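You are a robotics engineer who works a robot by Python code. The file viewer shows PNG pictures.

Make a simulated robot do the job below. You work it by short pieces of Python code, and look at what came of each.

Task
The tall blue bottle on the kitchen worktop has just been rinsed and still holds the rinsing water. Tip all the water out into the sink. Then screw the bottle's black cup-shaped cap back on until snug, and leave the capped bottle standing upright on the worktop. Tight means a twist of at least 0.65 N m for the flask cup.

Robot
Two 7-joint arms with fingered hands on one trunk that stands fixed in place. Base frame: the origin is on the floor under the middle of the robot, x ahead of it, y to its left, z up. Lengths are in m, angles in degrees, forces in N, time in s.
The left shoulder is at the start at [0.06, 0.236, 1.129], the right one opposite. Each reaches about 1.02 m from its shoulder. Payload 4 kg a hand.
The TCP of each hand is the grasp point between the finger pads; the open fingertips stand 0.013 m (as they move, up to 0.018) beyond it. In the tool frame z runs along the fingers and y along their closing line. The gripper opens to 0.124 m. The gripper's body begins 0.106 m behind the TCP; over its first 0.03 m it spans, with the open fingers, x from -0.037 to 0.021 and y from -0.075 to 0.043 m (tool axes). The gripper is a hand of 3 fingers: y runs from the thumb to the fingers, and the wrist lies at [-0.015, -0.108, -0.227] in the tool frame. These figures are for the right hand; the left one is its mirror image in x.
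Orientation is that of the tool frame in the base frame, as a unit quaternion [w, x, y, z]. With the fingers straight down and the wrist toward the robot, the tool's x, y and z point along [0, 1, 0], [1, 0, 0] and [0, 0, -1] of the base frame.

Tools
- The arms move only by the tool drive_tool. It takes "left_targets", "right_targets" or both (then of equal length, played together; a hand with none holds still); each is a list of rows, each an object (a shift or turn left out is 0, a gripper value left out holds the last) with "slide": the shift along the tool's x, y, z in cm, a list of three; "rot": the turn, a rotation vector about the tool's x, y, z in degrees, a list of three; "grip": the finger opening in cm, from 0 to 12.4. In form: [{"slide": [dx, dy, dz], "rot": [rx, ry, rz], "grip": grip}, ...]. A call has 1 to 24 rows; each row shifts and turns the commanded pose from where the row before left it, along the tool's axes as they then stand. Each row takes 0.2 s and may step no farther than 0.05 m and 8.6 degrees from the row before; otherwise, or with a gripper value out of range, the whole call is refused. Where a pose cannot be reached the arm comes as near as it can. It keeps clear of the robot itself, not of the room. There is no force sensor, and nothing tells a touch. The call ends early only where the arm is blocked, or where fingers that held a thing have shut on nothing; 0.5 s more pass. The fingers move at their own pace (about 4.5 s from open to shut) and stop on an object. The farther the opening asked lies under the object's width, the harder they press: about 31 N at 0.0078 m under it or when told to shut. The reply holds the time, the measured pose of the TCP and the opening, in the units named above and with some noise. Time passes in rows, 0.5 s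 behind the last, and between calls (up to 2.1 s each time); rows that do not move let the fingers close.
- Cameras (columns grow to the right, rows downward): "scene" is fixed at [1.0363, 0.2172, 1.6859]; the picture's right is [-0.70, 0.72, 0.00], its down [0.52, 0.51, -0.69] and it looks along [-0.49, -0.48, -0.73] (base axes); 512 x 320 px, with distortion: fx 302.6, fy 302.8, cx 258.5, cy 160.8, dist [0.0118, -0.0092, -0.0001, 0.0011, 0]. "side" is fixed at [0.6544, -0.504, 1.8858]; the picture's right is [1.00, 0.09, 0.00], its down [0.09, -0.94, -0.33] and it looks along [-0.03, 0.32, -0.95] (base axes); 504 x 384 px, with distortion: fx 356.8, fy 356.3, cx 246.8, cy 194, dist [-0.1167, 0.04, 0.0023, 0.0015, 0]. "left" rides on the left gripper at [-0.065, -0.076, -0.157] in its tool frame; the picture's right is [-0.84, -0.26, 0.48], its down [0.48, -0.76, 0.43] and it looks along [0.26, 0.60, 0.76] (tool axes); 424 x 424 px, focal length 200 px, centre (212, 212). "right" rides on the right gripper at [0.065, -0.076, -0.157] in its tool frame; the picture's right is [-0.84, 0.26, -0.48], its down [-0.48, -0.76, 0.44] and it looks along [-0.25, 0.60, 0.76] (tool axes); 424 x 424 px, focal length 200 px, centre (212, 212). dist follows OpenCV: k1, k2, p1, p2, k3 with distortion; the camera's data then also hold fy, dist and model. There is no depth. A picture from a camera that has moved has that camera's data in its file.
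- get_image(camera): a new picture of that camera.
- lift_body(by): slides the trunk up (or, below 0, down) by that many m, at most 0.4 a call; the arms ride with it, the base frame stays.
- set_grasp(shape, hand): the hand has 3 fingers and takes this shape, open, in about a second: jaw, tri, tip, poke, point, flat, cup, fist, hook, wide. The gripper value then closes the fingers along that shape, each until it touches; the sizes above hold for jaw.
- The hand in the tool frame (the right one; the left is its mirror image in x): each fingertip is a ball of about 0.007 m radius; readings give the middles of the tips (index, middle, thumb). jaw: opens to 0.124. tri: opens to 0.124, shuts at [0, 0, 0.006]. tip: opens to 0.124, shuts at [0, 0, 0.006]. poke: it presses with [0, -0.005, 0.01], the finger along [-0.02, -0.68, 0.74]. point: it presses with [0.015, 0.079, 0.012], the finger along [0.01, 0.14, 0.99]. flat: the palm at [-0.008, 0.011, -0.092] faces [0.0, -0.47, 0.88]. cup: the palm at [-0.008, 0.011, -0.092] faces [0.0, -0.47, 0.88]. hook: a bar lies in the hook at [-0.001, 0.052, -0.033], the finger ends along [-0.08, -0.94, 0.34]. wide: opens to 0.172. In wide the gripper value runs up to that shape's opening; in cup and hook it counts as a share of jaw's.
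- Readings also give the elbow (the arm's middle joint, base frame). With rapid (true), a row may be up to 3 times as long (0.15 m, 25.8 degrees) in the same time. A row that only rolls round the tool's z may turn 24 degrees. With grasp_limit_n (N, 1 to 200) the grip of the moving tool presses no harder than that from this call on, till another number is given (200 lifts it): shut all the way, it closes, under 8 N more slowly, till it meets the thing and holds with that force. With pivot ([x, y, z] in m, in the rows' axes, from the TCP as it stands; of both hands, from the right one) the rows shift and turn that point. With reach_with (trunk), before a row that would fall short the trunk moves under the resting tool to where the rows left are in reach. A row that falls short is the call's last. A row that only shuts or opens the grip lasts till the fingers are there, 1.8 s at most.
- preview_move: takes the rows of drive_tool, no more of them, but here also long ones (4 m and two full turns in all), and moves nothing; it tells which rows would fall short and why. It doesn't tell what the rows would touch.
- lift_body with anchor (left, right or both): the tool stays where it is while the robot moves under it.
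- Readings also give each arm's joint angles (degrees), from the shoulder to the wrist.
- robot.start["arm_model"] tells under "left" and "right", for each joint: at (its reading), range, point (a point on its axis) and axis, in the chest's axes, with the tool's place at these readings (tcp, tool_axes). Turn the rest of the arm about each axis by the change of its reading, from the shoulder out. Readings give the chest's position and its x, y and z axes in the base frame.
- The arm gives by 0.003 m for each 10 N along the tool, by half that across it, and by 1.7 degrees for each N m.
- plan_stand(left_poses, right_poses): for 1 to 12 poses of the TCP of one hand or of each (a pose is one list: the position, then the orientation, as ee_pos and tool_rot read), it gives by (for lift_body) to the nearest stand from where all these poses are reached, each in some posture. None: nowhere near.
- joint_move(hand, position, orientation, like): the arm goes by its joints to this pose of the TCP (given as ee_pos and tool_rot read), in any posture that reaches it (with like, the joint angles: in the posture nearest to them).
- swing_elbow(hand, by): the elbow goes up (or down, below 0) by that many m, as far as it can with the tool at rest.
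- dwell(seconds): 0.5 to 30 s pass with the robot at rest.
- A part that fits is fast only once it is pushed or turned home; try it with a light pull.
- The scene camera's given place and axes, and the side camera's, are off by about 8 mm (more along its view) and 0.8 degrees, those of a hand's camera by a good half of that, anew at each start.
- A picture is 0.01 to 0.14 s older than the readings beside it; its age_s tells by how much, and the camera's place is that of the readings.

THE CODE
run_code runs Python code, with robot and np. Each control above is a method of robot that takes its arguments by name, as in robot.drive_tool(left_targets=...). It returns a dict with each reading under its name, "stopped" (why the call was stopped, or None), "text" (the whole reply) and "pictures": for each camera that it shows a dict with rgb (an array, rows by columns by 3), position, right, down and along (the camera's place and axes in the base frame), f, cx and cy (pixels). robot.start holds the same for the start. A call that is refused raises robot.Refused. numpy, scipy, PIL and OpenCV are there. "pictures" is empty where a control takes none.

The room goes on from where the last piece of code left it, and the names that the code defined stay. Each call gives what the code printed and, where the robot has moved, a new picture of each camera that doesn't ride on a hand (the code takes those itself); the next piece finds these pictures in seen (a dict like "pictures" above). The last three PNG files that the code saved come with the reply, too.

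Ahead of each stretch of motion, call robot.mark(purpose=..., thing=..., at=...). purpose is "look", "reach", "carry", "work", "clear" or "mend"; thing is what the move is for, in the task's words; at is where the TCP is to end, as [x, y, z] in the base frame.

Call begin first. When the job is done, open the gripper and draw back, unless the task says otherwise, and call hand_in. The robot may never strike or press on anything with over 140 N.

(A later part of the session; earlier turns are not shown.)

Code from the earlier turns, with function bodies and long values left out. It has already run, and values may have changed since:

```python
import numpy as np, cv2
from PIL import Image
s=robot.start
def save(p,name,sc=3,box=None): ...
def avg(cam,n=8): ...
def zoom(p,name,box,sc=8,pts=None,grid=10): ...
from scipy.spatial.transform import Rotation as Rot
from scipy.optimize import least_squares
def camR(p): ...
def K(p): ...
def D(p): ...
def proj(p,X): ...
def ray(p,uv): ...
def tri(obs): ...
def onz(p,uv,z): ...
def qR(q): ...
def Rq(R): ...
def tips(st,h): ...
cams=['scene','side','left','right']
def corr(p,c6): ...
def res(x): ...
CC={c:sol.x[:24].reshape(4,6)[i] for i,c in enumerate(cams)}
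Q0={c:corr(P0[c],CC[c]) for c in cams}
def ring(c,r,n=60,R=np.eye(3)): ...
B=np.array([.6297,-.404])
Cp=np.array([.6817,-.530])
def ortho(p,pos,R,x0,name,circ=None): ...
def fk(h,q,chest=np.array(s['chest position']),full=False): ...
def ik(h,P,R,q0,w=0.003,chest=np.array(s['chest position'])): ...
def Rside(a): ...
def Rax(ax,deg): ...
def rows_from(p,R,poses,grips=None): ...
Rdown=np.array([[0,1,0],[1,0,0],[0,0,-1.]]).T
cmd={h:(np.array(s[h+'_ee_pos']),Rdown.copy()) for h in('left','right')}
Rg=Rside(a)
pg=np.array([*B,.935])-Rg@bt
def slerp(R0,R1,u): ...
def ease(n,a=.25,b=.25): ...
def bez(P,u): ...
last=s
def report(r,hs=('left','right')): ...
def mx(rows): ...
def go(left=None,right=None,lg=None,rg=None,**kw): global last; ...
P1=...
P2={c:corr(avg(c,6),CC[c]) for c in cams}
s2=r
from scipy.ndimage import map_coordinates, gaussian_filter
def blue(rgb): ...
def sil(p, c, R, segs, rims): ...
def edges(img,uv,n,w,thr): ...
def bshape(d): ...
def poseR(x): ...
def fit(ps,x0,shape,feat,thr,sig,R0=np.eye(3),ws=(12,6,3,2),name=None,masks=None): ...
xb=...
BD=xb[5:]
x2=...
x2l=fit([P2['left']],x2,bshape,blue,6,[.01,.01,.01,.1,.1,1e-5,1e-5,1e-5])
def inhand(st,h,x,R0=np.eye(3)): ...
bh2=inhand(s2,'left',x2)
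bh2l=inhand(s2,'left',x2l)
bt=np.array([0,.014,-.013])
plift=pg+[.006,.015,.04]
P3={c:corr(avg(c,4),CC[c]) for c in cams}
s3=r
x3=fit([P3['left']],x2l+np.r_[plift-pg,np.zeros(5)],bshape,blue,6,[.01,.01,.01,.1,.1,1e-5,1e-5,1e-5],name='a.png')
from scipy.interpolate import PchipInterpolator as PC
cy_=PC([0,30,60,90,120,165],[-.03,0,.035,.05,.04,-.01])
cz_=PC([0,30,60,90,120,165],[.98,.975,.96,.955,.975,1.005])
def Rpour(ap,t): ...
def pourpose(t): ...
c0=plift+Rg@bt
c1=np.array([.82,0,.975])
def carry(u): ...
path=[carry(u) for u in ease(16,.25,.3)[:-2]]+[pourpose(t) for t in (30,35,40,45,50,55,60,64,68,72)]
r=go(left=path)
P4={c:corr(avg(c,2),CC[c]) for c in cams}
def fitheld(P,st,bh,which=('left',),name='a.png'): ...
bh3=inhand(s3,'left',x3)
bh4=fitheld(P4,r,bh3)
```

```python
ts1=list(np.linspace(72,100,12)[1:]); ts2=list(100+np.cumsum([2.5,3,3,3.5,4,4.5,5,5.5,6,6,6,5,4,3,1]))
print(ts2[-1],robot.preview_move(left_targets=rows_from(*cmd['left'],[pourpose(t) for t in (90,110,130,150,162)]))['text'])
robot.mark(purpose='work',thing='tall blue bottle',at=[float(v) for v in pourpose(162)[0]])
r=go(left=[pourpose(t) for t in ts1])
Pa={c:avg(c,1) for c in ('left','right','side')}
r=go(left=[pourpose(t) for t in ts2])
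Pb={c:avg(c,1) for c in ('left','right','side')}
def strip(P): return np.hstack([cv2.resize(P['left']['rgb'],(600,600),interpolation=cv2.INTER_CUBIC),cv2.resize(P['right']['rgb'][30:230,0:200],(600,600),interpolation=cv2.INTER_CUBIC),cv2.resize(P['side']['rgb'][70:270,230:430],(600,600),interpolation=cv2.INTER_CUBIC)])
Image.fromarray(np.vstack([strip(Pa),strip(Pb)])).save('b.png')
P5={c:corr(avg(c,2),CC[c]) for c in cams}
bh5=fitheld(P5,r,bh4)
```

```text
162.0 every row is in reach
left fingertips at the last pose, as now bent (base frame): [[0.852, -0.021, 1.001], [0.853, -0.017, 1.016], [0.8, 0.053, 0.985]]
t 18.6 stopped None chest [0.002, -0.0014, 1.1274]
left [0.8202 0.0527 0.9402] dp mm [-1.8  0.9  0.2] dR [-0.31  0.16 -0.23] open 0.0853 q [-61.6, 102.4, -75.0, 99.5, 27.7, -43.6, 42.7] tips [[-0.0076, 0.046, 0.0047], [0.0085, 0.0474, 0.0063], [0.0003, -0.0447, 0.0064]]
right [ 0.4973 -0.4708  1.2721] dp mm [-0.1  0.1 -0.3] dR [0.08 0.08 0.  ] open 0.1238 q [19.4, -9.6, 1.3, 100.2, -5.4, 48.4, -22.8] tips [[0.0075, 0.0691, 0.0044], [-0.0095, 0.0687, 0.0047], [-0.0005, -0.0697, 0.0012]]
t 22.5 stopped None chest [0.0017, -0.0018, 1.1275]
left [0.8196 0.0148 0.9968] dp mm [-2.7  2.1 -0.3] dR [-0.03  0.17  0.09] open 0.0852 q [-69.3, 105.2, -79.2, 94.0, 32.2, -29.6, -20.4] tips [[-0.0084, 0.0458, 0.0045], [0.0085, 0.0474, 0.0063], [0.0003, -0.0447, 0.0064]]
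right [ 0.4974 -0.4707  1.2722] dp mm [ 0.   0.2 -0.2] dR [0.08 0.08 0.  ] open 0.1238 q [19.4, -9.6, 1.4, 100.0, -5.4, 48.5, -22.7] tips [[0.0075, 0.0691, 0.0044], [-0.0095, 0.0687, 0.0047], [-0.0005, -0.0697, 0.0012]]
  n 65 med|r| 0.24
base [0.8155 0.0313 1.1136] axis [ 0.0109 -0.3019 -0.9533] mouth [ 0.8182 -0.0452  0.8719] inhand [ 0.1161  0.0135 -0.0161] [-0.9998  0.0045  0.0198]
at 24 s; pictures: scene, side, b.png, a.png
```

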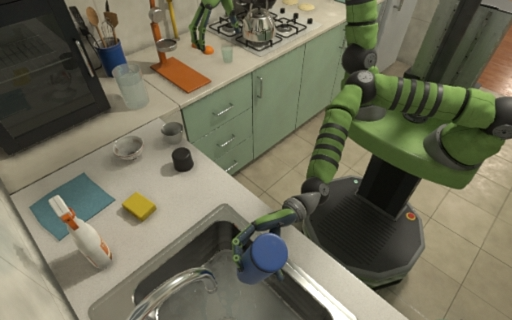

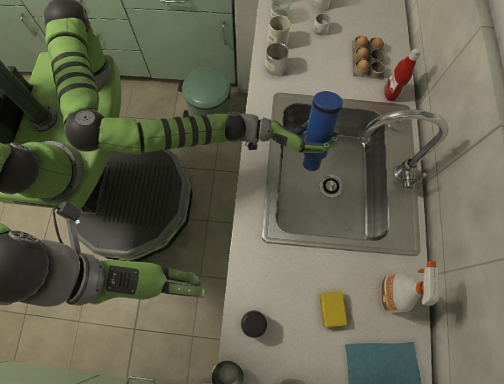

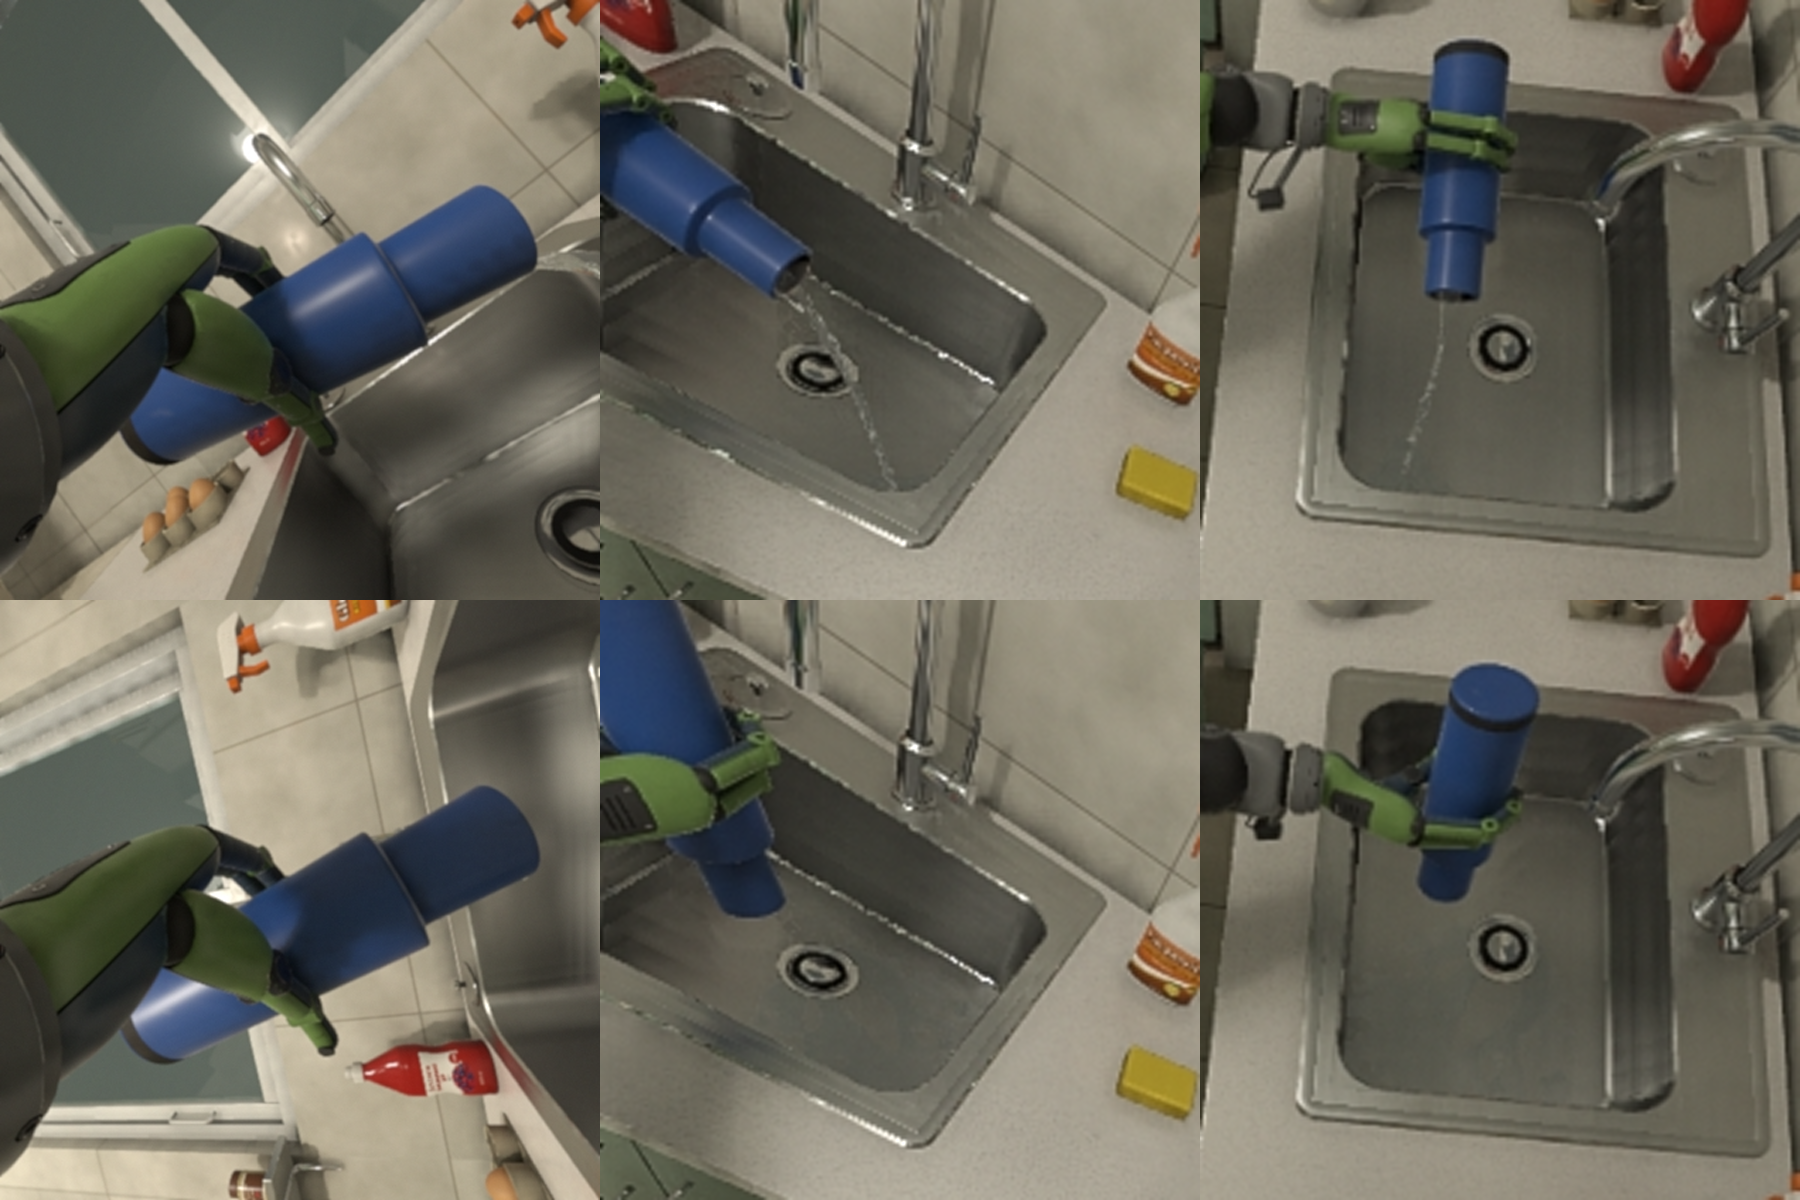

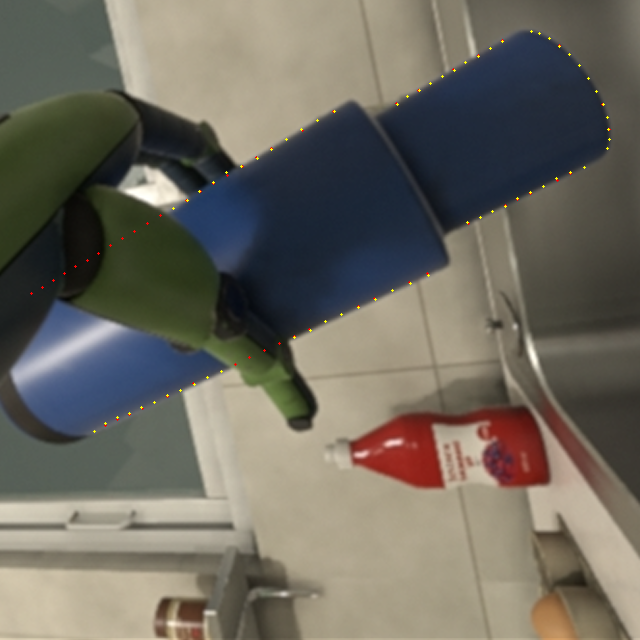

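```python
P5={c:corr(avg(c,6),CC[c]) for c in cams}
def dif(a,b):
    a=a['rgb'].astype(float);b=b['rgb'].astype(float);b*=np.median(a,axis=(0,1))/np.median(b,axis=(0,1));return np.clip(128+4*(b-a),0,255).astype(np.uint8)
Image.fromarray(dif(Q0['side'],P5['side'])).resize((1008,768)).save('a.png')
Image.fromarray(dif(Q0['scene'],P5['scene'])).resize((1024,640)).save('b.png')
Rz=lambda d:Rax([0,0,1],d)
Bn=np.array([.655,-.385])
for top in (90,110,130,150):
    ps=[(np.array([*Cp,.96]),Rz(40)@Rdown),(np.array([*Cp,.855]),Rz(40)@Rdown),(np.array([*Cp,1.13]),Rz(70)@Rdown),(np.array([*Bn,1.13]),Rz(top)@Rdown)]+[(np.array([*Bn,1.06]),Rz(v)@Rdown) for v in range(top,-200,-20)]
    print(top,list(enumerate(range(top,-200,-20),5))[-6:],robot.preview_move(right_targets=rows_from(*cmd['right'],ps))['text'])
q=np.array(last['right_joint angles'])
for p,R in ps[:3]+[(np.array([*Bn,1.06]),Rz(v)@Rdown) for v in range(120,-180,-20)]:
    q,e=ik('right',p,R,q);f=fk('right',q,full=True); print(q.round(0),round(e,3),f[2][3],f[2][5])
```

```text
90 [(14, -90), (15, -110), (16, -130), (17, -150), (18, -170), (19, -190)] every row is in reach
right fingertips at the last pose, as now bent (base frame): [[0.584, -0.38, 1.056], [0.587, -0.363, 1.056], [0.722, -0.396, 1.059]]
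110 [(15, -90), (16, -110), (17, -130), (18, -150), (19, -170), (20, -190)] every row is in reach
right fingertips at the last pose, as now bent (base frame): [[0.584, -0.38, 1.056], [0.587, -0.363, 1.056], [0.722, -0.396, 1.059]]
130 [(16, -90), (17, -110), (18, -130), (19, -150), (20, -170), (21, -190)] right hand would fall short: row 17 (row 17: the arm would meet the other arm; short by 0.0 m and 16.0 degrees; another posture of the arm reaches the last pose; with reach_with the robot looks for a place from which the rows are in reach)
right fingertips at the last pose, as now bent (base frame): [[0.584, -0.38, 1.056], [0.587, -0.363, 1.056], [0.722, -0.396, 1.059]]
150 [(17, -90), (18, -110), (19, -130), (20, -150), (21, -170), (22, -190)] right hand would fall short: row 4, 5, 17 (row 4: joint 6 at its end (1 is at the shoulder); short by 0.071 m and 40.0 degrees; another posture of the arm reaches the last pose; with reach_with the robot looks for a place from which the rows are in reach)
right fingertips at the last pose, as now bent (base frame): [[0.584, -0.38, 1.056], [0.587, -0.363, 1.056], [0.722, -0.396, 1.059]]
[ 44.  41.  22.  72.   5.  47. -78.] 0.0 [ 0.2772 -0.5079  1.3241] [ 0.609  -0.6106  1.1867]
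[ 46.  50.  22.  72.   5.  40. -83.] 0.0 [ 0.2959 -0.5265  1.2671] [ 0.609  -0.6106  1.0817]
[ 34.  46.  25.  36.   0.  94. -90.] 0.0 [ 0.3264 -0.474   1.3066] [ 0.6591 -0.6362  1.3567]
[  28.   48.   31.   54.  -11.  101. -120.] 0.0 [ 0.3503 -0.4409  1.3104] [ 0.7218 -0.4706  1.2867]
[  32.   42.   29.   63.   -4.   87. -106.] 0.0 [ 0.3196 -0.4569  1.3363] [ 0.6885 -0.4883  1.2867]
[ 34.  36.  27.  73.   2.  71. -94.] 0.0 [ 0.2875 -0.4625  1.366 ] [ 0.6512 -0.4935  1.2867]
[ 34.  30.  24.  83.   6.  55. -81.] 0.0 [ 0.2583 -0.4567  1.3959] [ 0.6143 -0.4856  1.2867]
[ 31.  24.  19.  92.   7.  40. -65.] 0.0 [ 0.2356 -0.4407  1.4233] [ 0.5823 -0.4656  1.2867]
[ 21.  20.   8.  99.   2.  27. -43.] 0.0 [ 0.2227 -0.4135  1.4474] [ 0.5591 -0.4359  1.2867]
[ -2.  19. -16. 103. -10.  18. -10.] 0.0 [ 0.2233 -0.3665  1.4692] [ 0.5475 -0.4     1.2867]
[-31.  25. -49. 105. -15.  16.  18.] 0.0 [ 0.2398 -0.286   1.4822] [ 0.5488 -0.3623  1.2867]
[-44.  36. -66. 104. -10.  21.  38.] 0.0 [ 0.2632 -0.2027  1.4714] [ 0.5629 -0.3274  1.2867]
[-48.  47. -74. 100.  -5.  31.  54.] 0.0 [ 0.288  -0.1419  1.4435] [ 0.5882 -0.2994  1.2867]
[-47.  55. -78.  93.   0.  45.  69.] 0.0 [ 0.3144 -0.1082  1.4095] [ 0.6215 -0.2817  1.2867]
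[-43.  61. -80.  85.   5.  61.  82.] 0.0 [ 0.3426 -0.0989  1.376 ] [ 0.6588 -0.2764  1.2867]
[-38.  65. -81.  75.   9.  78.  96.] 0.0 [ 0.3709 -0.1096  1.3457] [ 0.6957 -0.2843  1.2867]
[-31.  68. -81.  65.  14.  94. 110.] 0.0 [ 0.3963 -0.1353  1.3196] [ 0.7277 -0.3043  1.2867]
[-24.  69. -81.  56.  21. 107. 126.] 0.0 [ 0.4156 -0.17    1.2984] [ 0.7509 -0.334   1.2867]
at 24 s; pictures: scene, side, a.png, b.png
```

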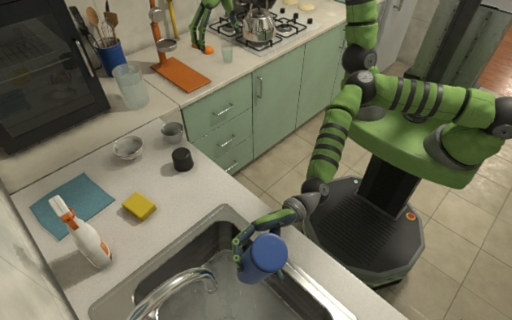

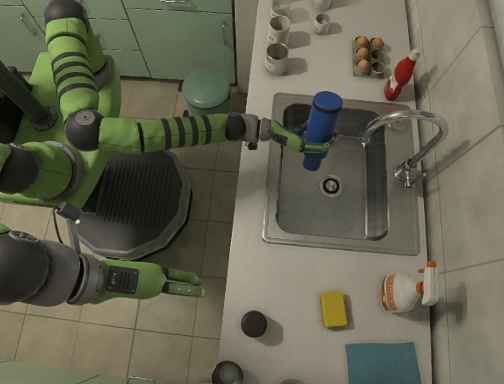

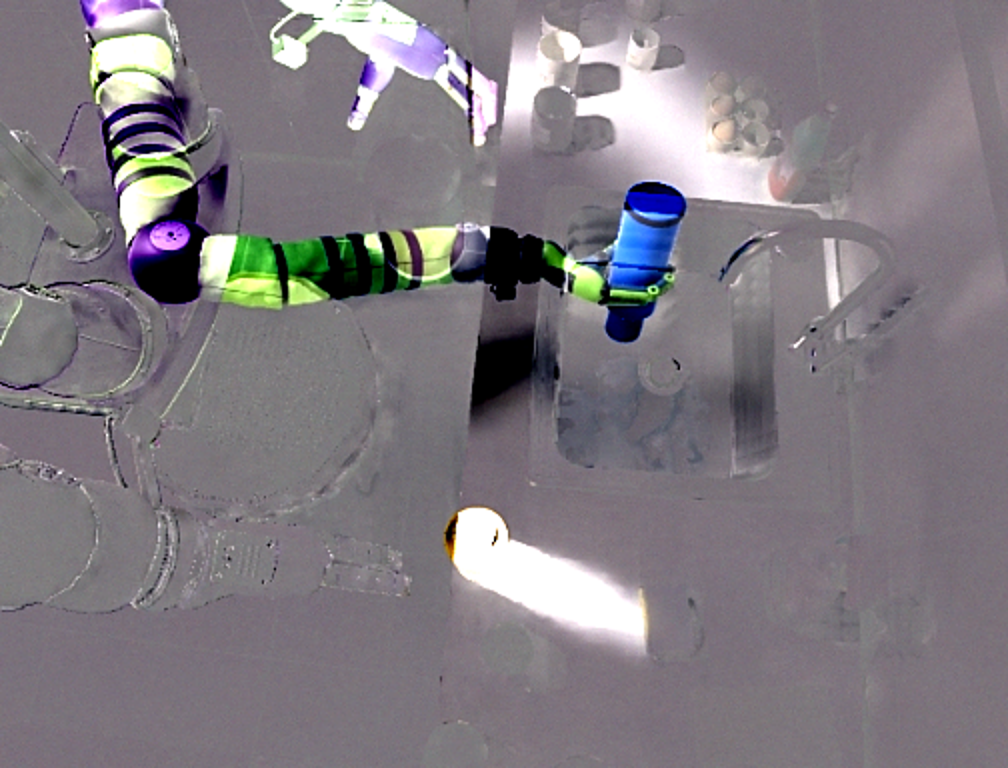

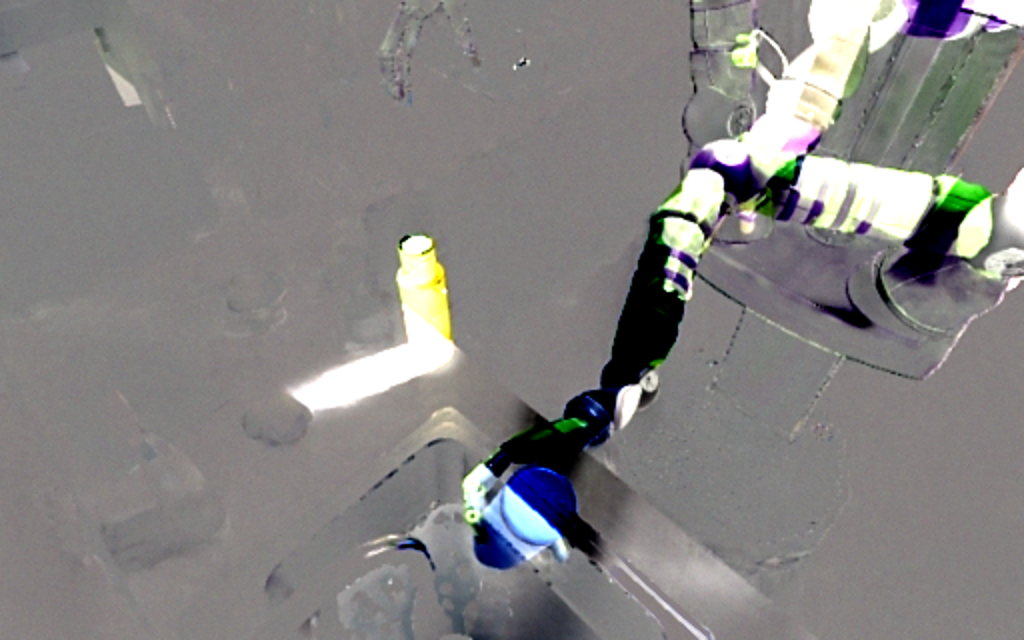

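```python
cset=np.array([*Bn,.935]); cab=cset+[0,0,.012]
cs=cmd['left'][0]+cmd['left'][1]@bt
N=36
tt=162*(1-np.r_[ease(24,.12,.25),np.ones(N-24)])
uu=np.r_[np.zeros(12),ease(N-12,.45,.35)]
pathL=[]
for t,u in zip(tt,uu):
    R=Rpour(-38-32*u,t); c=bez([cs,cs+[-.02,-.14,0],cab+[.03,.06,.07],cab],u); pathL.append((c-R@bt,R))
print(mx(rows_from(*cmd['left'],pathL)))
Rc=Rz(50)@Rdown; pcpre=np.array([*Cp,.935]); p0,R0=cmd['right']
ur=np.r_[np.zeros(N-16),ease(16,.3,.35)]
pathR=[(bez([p0,pcpre+[-.02,-.01,.2],pcpre],u),slerp(R0,Rc,u)) for u in ur]; gR=[12.4-2.2*u if u>0 else None for u in ur]
print(mx(rows_from(*cmd['right'],pathR)))
pv=robot.preview_move(left_targets=rows_from(*cmd['left'],pathL[1::2]),right_targets=rows_from(*cmd['right'],pathR[1::2]))['text'];print(pv)
if pv.startswith('every'):
    robot.mark(purpose='carry',thing='tall blue bottle',at=[float(v) for v in cset-Rg@bt])
    r=go(left=pathL[:12])
    if not r['stopped']: r=go(left=pathL[12:],right=pathR[12:],rg=gR[12:])
    P6={c:corr(avg(c,6),CC[c]) for c in cams}; s6=r
    bh6l=fitheld(P6,r,bh5); bh6=fitheld(P6,r,bh5,('left','scene','right'))
    Mc=np.vstack([ring([*Cp,.8806],.033),ring([*Cp,.82],.036)])
    zoom(P6['right'],'b.png',(0,0,424,424),3,pts=proj(P6['right'],Mc),grid=20)
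    zoom(P6['side'],'c.png',(190,210,320,360),7)
```

```text
(np.float64(3.36), np.float64(8.36))
(np.float64(3.76), np.float64(4.62))
every row is in reach
left fingertips at the last pose, as now bent (base frame): [[0.689, -0.39, 0.956], [0.69, -0.389, 0.938], [0.604, -0.423, 0.948]]
right fingertips at the last pose, as now bent (base frame): [[0.719, -0.471, 0.931], [0.732, -0.482, 0.931], [0.636, -0.582, 0.934]]
t 27.0 stopped None chest [0.0019, -0.0015, 1.128]
left [ 0.8205 -0.009   0.9856] dp mm [-1.4  1.4  0.9] dR [0.13 0.18 0.04] open 0.0844 q [-54.6, 76.9, -51.5, 98.1, 30.4, -50.8, 31.3] tips [[-0.0091, 0.0448, 0.0055], [0.0086, 0.0458, 0.0065], [0.0011, -0.0453, 0.007]]
right [ 0.4973 -0.4709  1.2721] dp mm [-0.1  0.  -0.3] dR [0.08 0.08 0.  ] open 0.1238 q [19.4, -9.6, 1.3, 100.1, -5.3, 48.4, -22.8] tips [[0.0075, 0.0691, 0.0044], [-0.0095, 0.0687, 0.0047], [-0.0005, -0.0697, 0.0012]]
t 33.2 stopped None chest [0.0026, -0.0018, 1.1282]
left [ 0.6443 -0.4008  0.9458] dp mm [-2.   1.2 -1.2] dR [0.4  0.01 0.1 ] open 0.0849 q [-52.0, 84.8, -13.7, 79.8, 18.4, -60.1, 81.0] tips [[-0.0066, 0.0454, 0.0054], [0.0102, 0.0462, 0.0054], [0.0012, -0.0465, 0.0066]]
right [ 0.6816 -0.5293  0.9347] dp mm [-0.1  0.7 -0.3] dR [ 0.12  0.32 -0.13] open 0.0985 q [34.8, 43.3, 5.5, 68.1, 19.3, 55.2, -94.5] tips [[0.0075, 0.058, 0.0056], [-0.0083, 0.0577, 0.0049], [-0.0005, -0.0588, 0.0044]]
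  n 65 med|r| 0.24
base [ 0.6486 -0.3807  0.8309] axis [ 0.0223 -0.014   0.9997] mouth [ 0.6543 -0.3843  1.0843] inhand [ 0.1151  0.0107 -0.0166] [-0.9997  0.0183  0.0141]
  n 66 med|r| 0.5
  n 57 med|r| 0.24
  n 42 med|r| 0.38
base [ 0.6514 -0.3843  0.8303] axis [0.004  0.0063 1.    ] mouth [ 0.6525 -0.3827  1.0838] inhand [ 0.1156  0.0121 -0.0122] [-0.9999  0.0081 -0.0112]
at 33 s; pictures: scene, side, a.png, b.png, c.png
```

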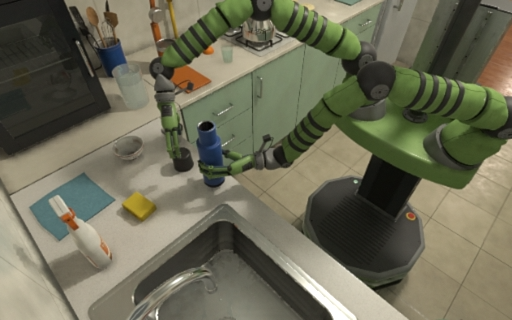

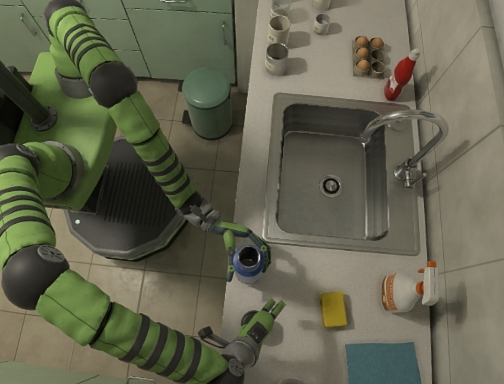

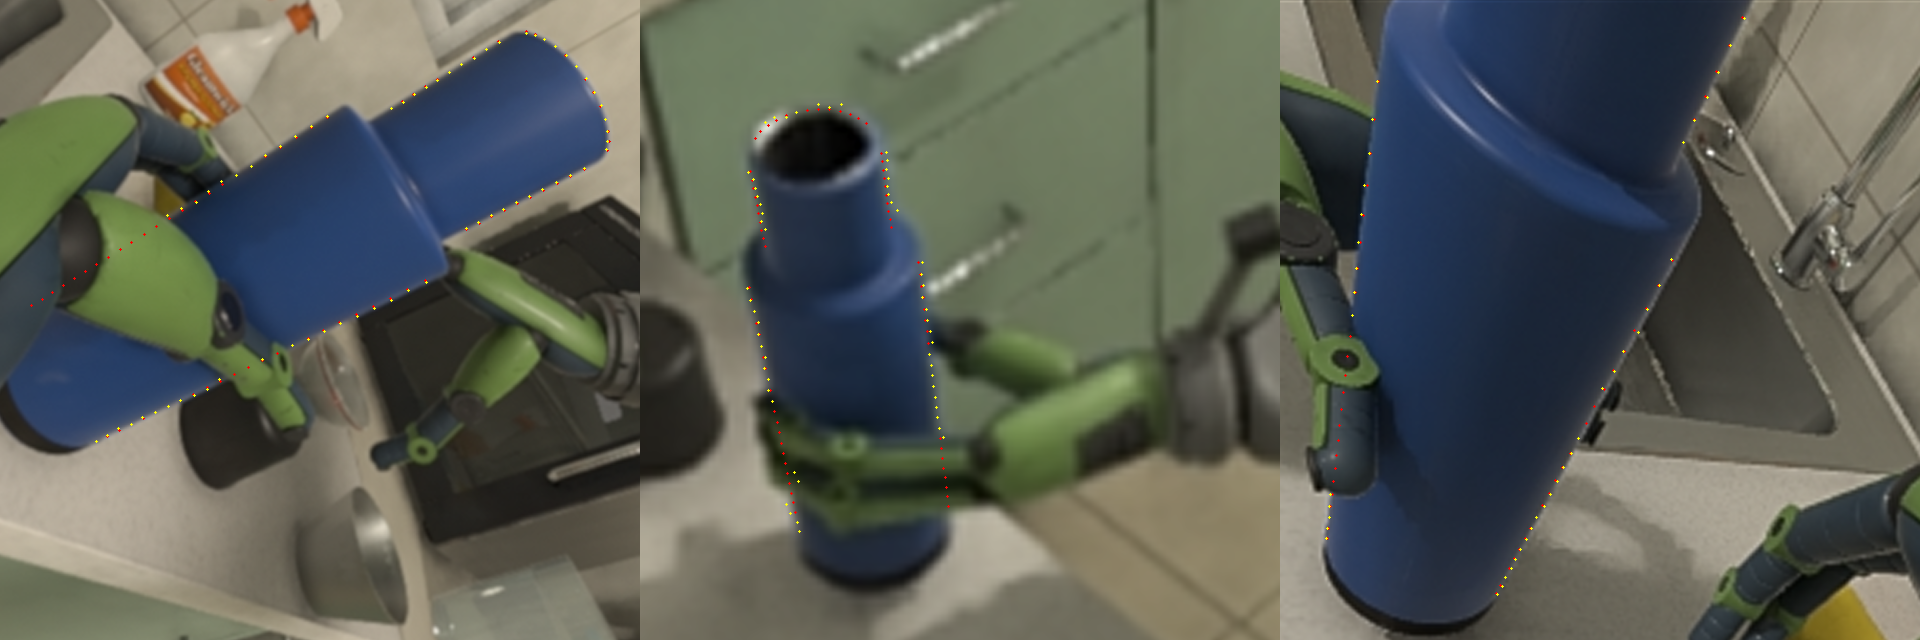

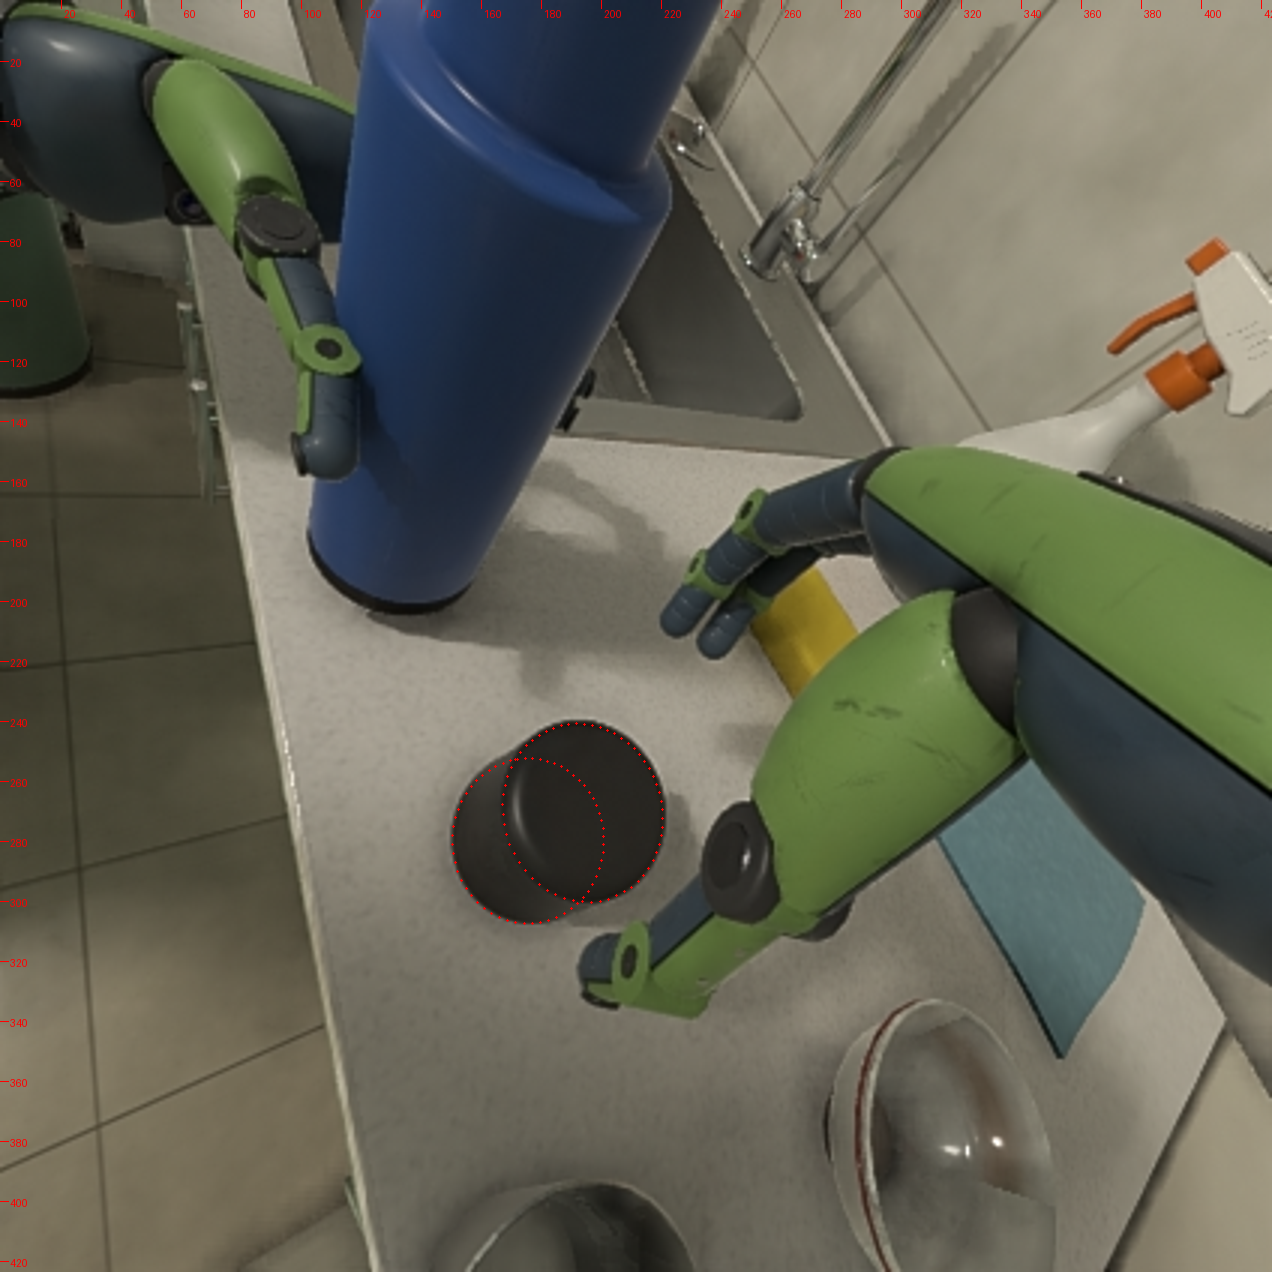

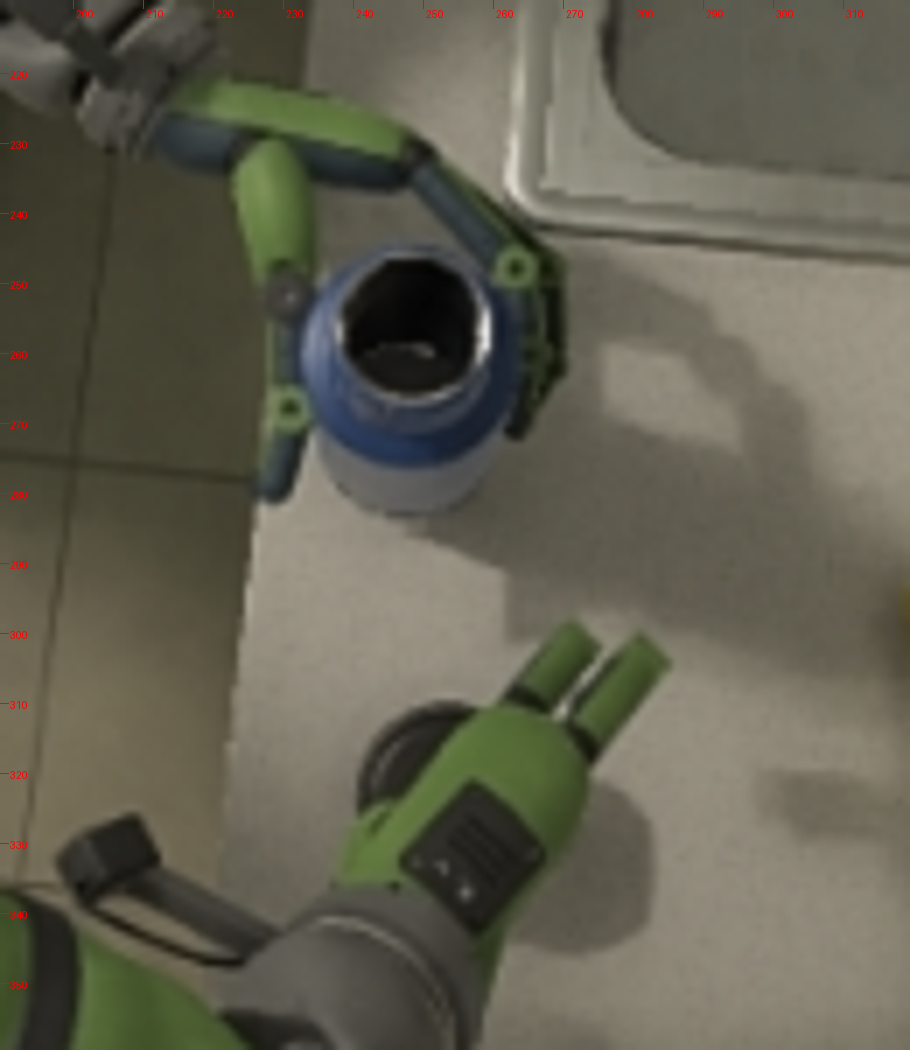

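```python
Rr=qR(s6['right_tool_rot']);pr=np.array(s6['right_ee_pos'])
def ontool(p,uv,pr,Rr,x0):
    o,d=ray(p,uv);o=Rr.T@(o-pr);d=Rr.T@d; return o+d*(x0-o[0])/d[0]
print('IP',ontool(P6['right'],(209,319.5),pr,Rr,.0094),'start IP',ontool(Q0['right'],(208.2,317.7),np.array(s['right_ee_pos']),qR(s['right_tool_rot']),.0094))
print('MCP',ontool(P6['right'],(244,285),pr,Rr,.0109))
def dark(rgb): return -np.minimum(rgb.astype(float).max(-1),130)
def cshape(d):
    r0,r1,H=d; return [(.005,r0+(r1-r0)*.005/H,H-.005,r1-(r1-r0)*.005/H,12)],[(H-.0012,r1-.0006,1),(.0004,r0,-1)]
xc=fit([P6['right'],Q0['right'],Q0['scene'],P3['left'],P6['left']],[*Cp,.82,0,0,.036,.0335,.061],cshape,dark,15,[.01,.01,.003,1e-5,1e-5,.003,.003,.005],ws=(4,3,2),name='a.png');print(xc)
xcr=fit([P6['right']],xc,cshape,dark,15,[.01,.01,.0001,1e-5,1e-5,1e-5,1e-5,1e-5],ws=(4,3,2));print(xcr)
zoom(P6['left'],'b.png',(160,220,424,424),5,pts=proj(P6['left'],tips(s6,'right')),grid=20)
```

```text
IP [ 0.0094 -0.0589 -0.0297] start IP [ 0.0094 -0.0576 -0.0276]
MCP [ 0.0109 -0.0426 -0.0638]
  n 49 med|r| 0.32
  n 50 med|r| 0.25
  n 50 med|r| 0.24
  n 29 med|r| 0.34
  n 26 med|r| 0.32
[ 0.6834 -0.5295  0.8206  0.      0.      0.0373  0.033   0.0625]
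  n 50 med|r| 0.25
[ 0.6828 -0.5293  0.8206  0.      0.      0.0373  0.033   0.0625]
at 33 s; pictures: b.png
```

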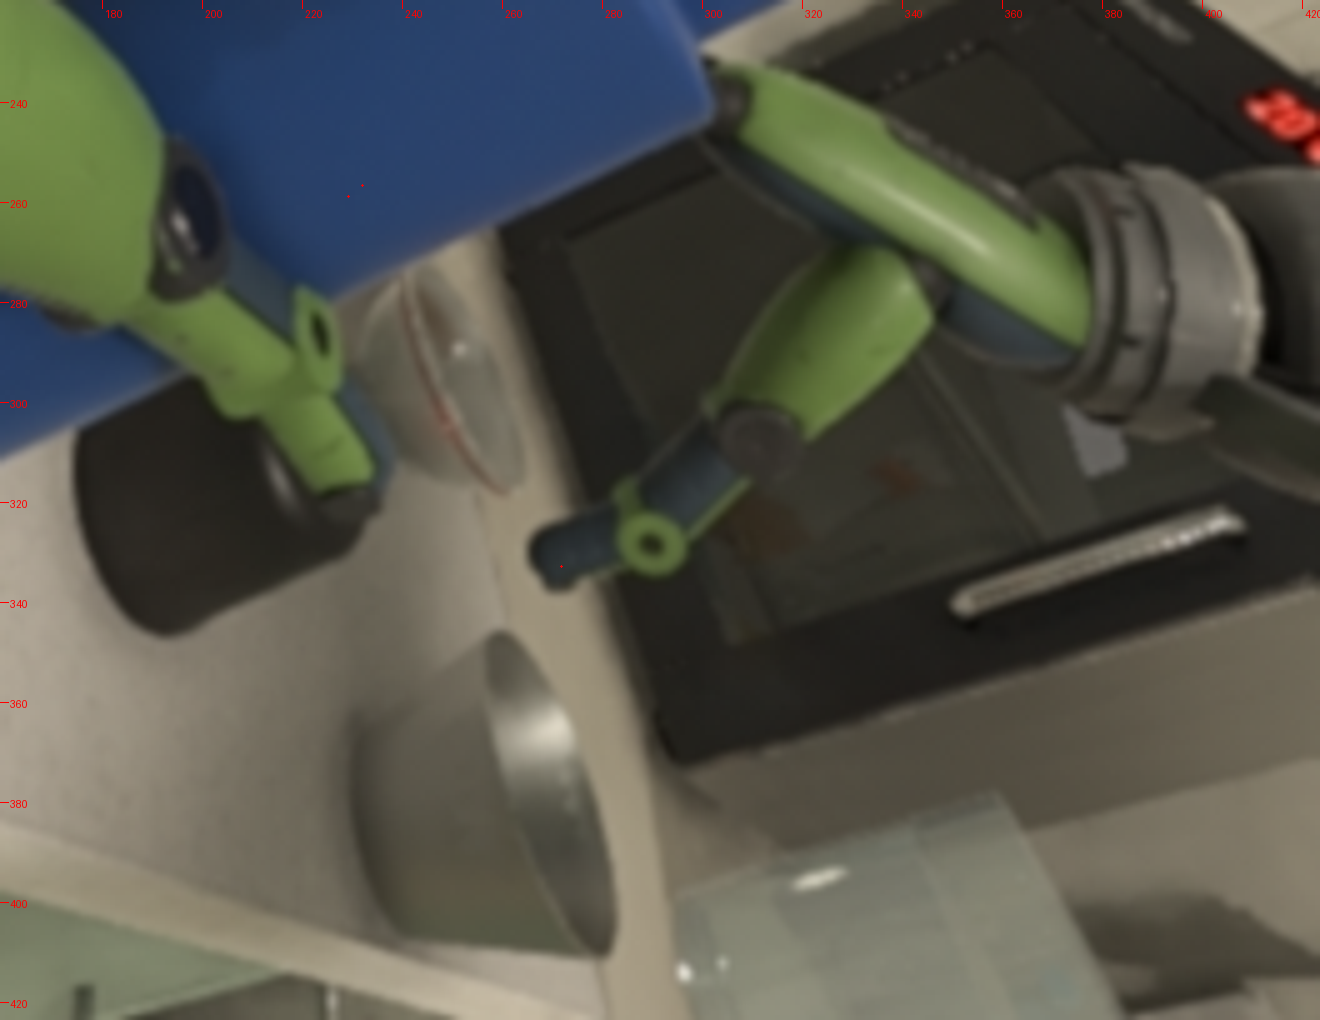

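```python
CD=xc[5:]
pset=cset-Rg@bt
pcg=np.array([.6830,-.5297,.870])-Rc@[0,.0015,0]
pl0=cmd['left'][0];pr0=cmd['right'][0]
us=ease(6,.25,.5)
robot.mark(purpose='reach',thing='black cup-shaped cap',at=[float(v) for v in pcg])
r=go(left=[(pl0+(pset-pl0)*u,Rg) for u in us],right=[(pr0+(pcg-pr0)*u,Rc) for u in us],rg=[10.2,10,9.7,9.4,9.1,8.8])
r=go(right=[(pcg,Rc)],rg=[0])
P7={c:corr(avg(c,6),CC[c]) for c in cams}; s7=r
bh7=fitheld(P7,r,bh6,('left','scene','right'),name=None)
x7=fit([P7['right'],P7['left'],P7['scene']],xc,cshape,dark,15,[.01,.01,.003,.1,.1,1e-5,1e-5,1e-5],ws=(6,4,3,2),name='a.png');print(x7,np.degrees(x7[3:5]))
zoom(P7['right'],'b.png',(120,140,340,380),5,pts=proj(P7['right'],Mc),grid=20)
zoom(P7['left'],'c.png',(160,220,424,424),5,pts=proj(P7['left'],Mc),grid=20)
```

```text
t 35.0 stopped None chest [0.0026, -0.0018, 1.1282]
left [ 0.6451 -0.4007  0.9342] dp mm [-1.2  1.3 -0.8] dR [0.4  0.01 0.1 ] open 0.085 q [-51.5, 86.2, -13.6, 78.7, 18.2, -60.5, 81.0] tips [[-0.0066, 0.0454, 0.0054], [0.0102, 0.0462, 0.0054], [0.0005, -0.0454, 0.008]]
right [ 0.6804 -0.5296  0.8719] dp mm [-1.6  1.2  1.9] dR [ 0.12  0.32 -0.13] open 0.0884 q [36.9, 48.4, 6.5, 68.3, 19.7, 50.9, -98.1] tips [[0.0085, 0.0511, 0.0046], [-0.0079, 0.0507, 0.0044], [-0.0013, -0.0516, 0.0032]]
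t 36.1 stopped None chest [0.0024, -0.0018, 1.1283]
left [ 0.6451 -0.4007  0.9343] dp mm [-1.2  1.3 -0.7] dR [0.4  0.01 0.1 ] open 0.085 q [-51.5, 86.3, -13.6, 78.6, 18.2, -60.5, 81.0] tips [[-0.0066, 0.0454, 0.0054], [0.0102, 0.0462, 0.0054], [0.0005, -0.0454, 0.008]]
right [ 0.6815 -0.5299  0.8711] dp mm [-0.5  0.9  1.1] dR [0.04 0.11 0.01] open 0.0878 q [37.0, 48.3, 6.6, 68.2, 19.8, 50.9, -98.2] tips [[0.0081, 0.0474, 0.0049], [-0.0092, 0.0496, 0.0052], [-0.0003, -0.0423, 0.0085]]
  n 64 med|r| 0.43
  n 60 med|r| 0.48
  n 29 med|r| 0.83
base [ 0.6547 -0.3874  0.8205] axis [-0.0069  0.0206  0.9998] mouth [ 0.653  -0.3822  1.074 ] inhand [ 0.1138  0.0133 -0.0084] [-0.9996  0.0028 -0.0284]
  n 31 med|r| 0.22
  n 24 med|r| 0.15
  n 43 med|r| 0.02
[ 0.6907 -0.5251  0.8217 -0.0303  0.0035  0.0373  0.033   0.0625] [-1.7342  0.1994]
at 36 s; pictures: scene, side, a.png, b.png, c.png
```

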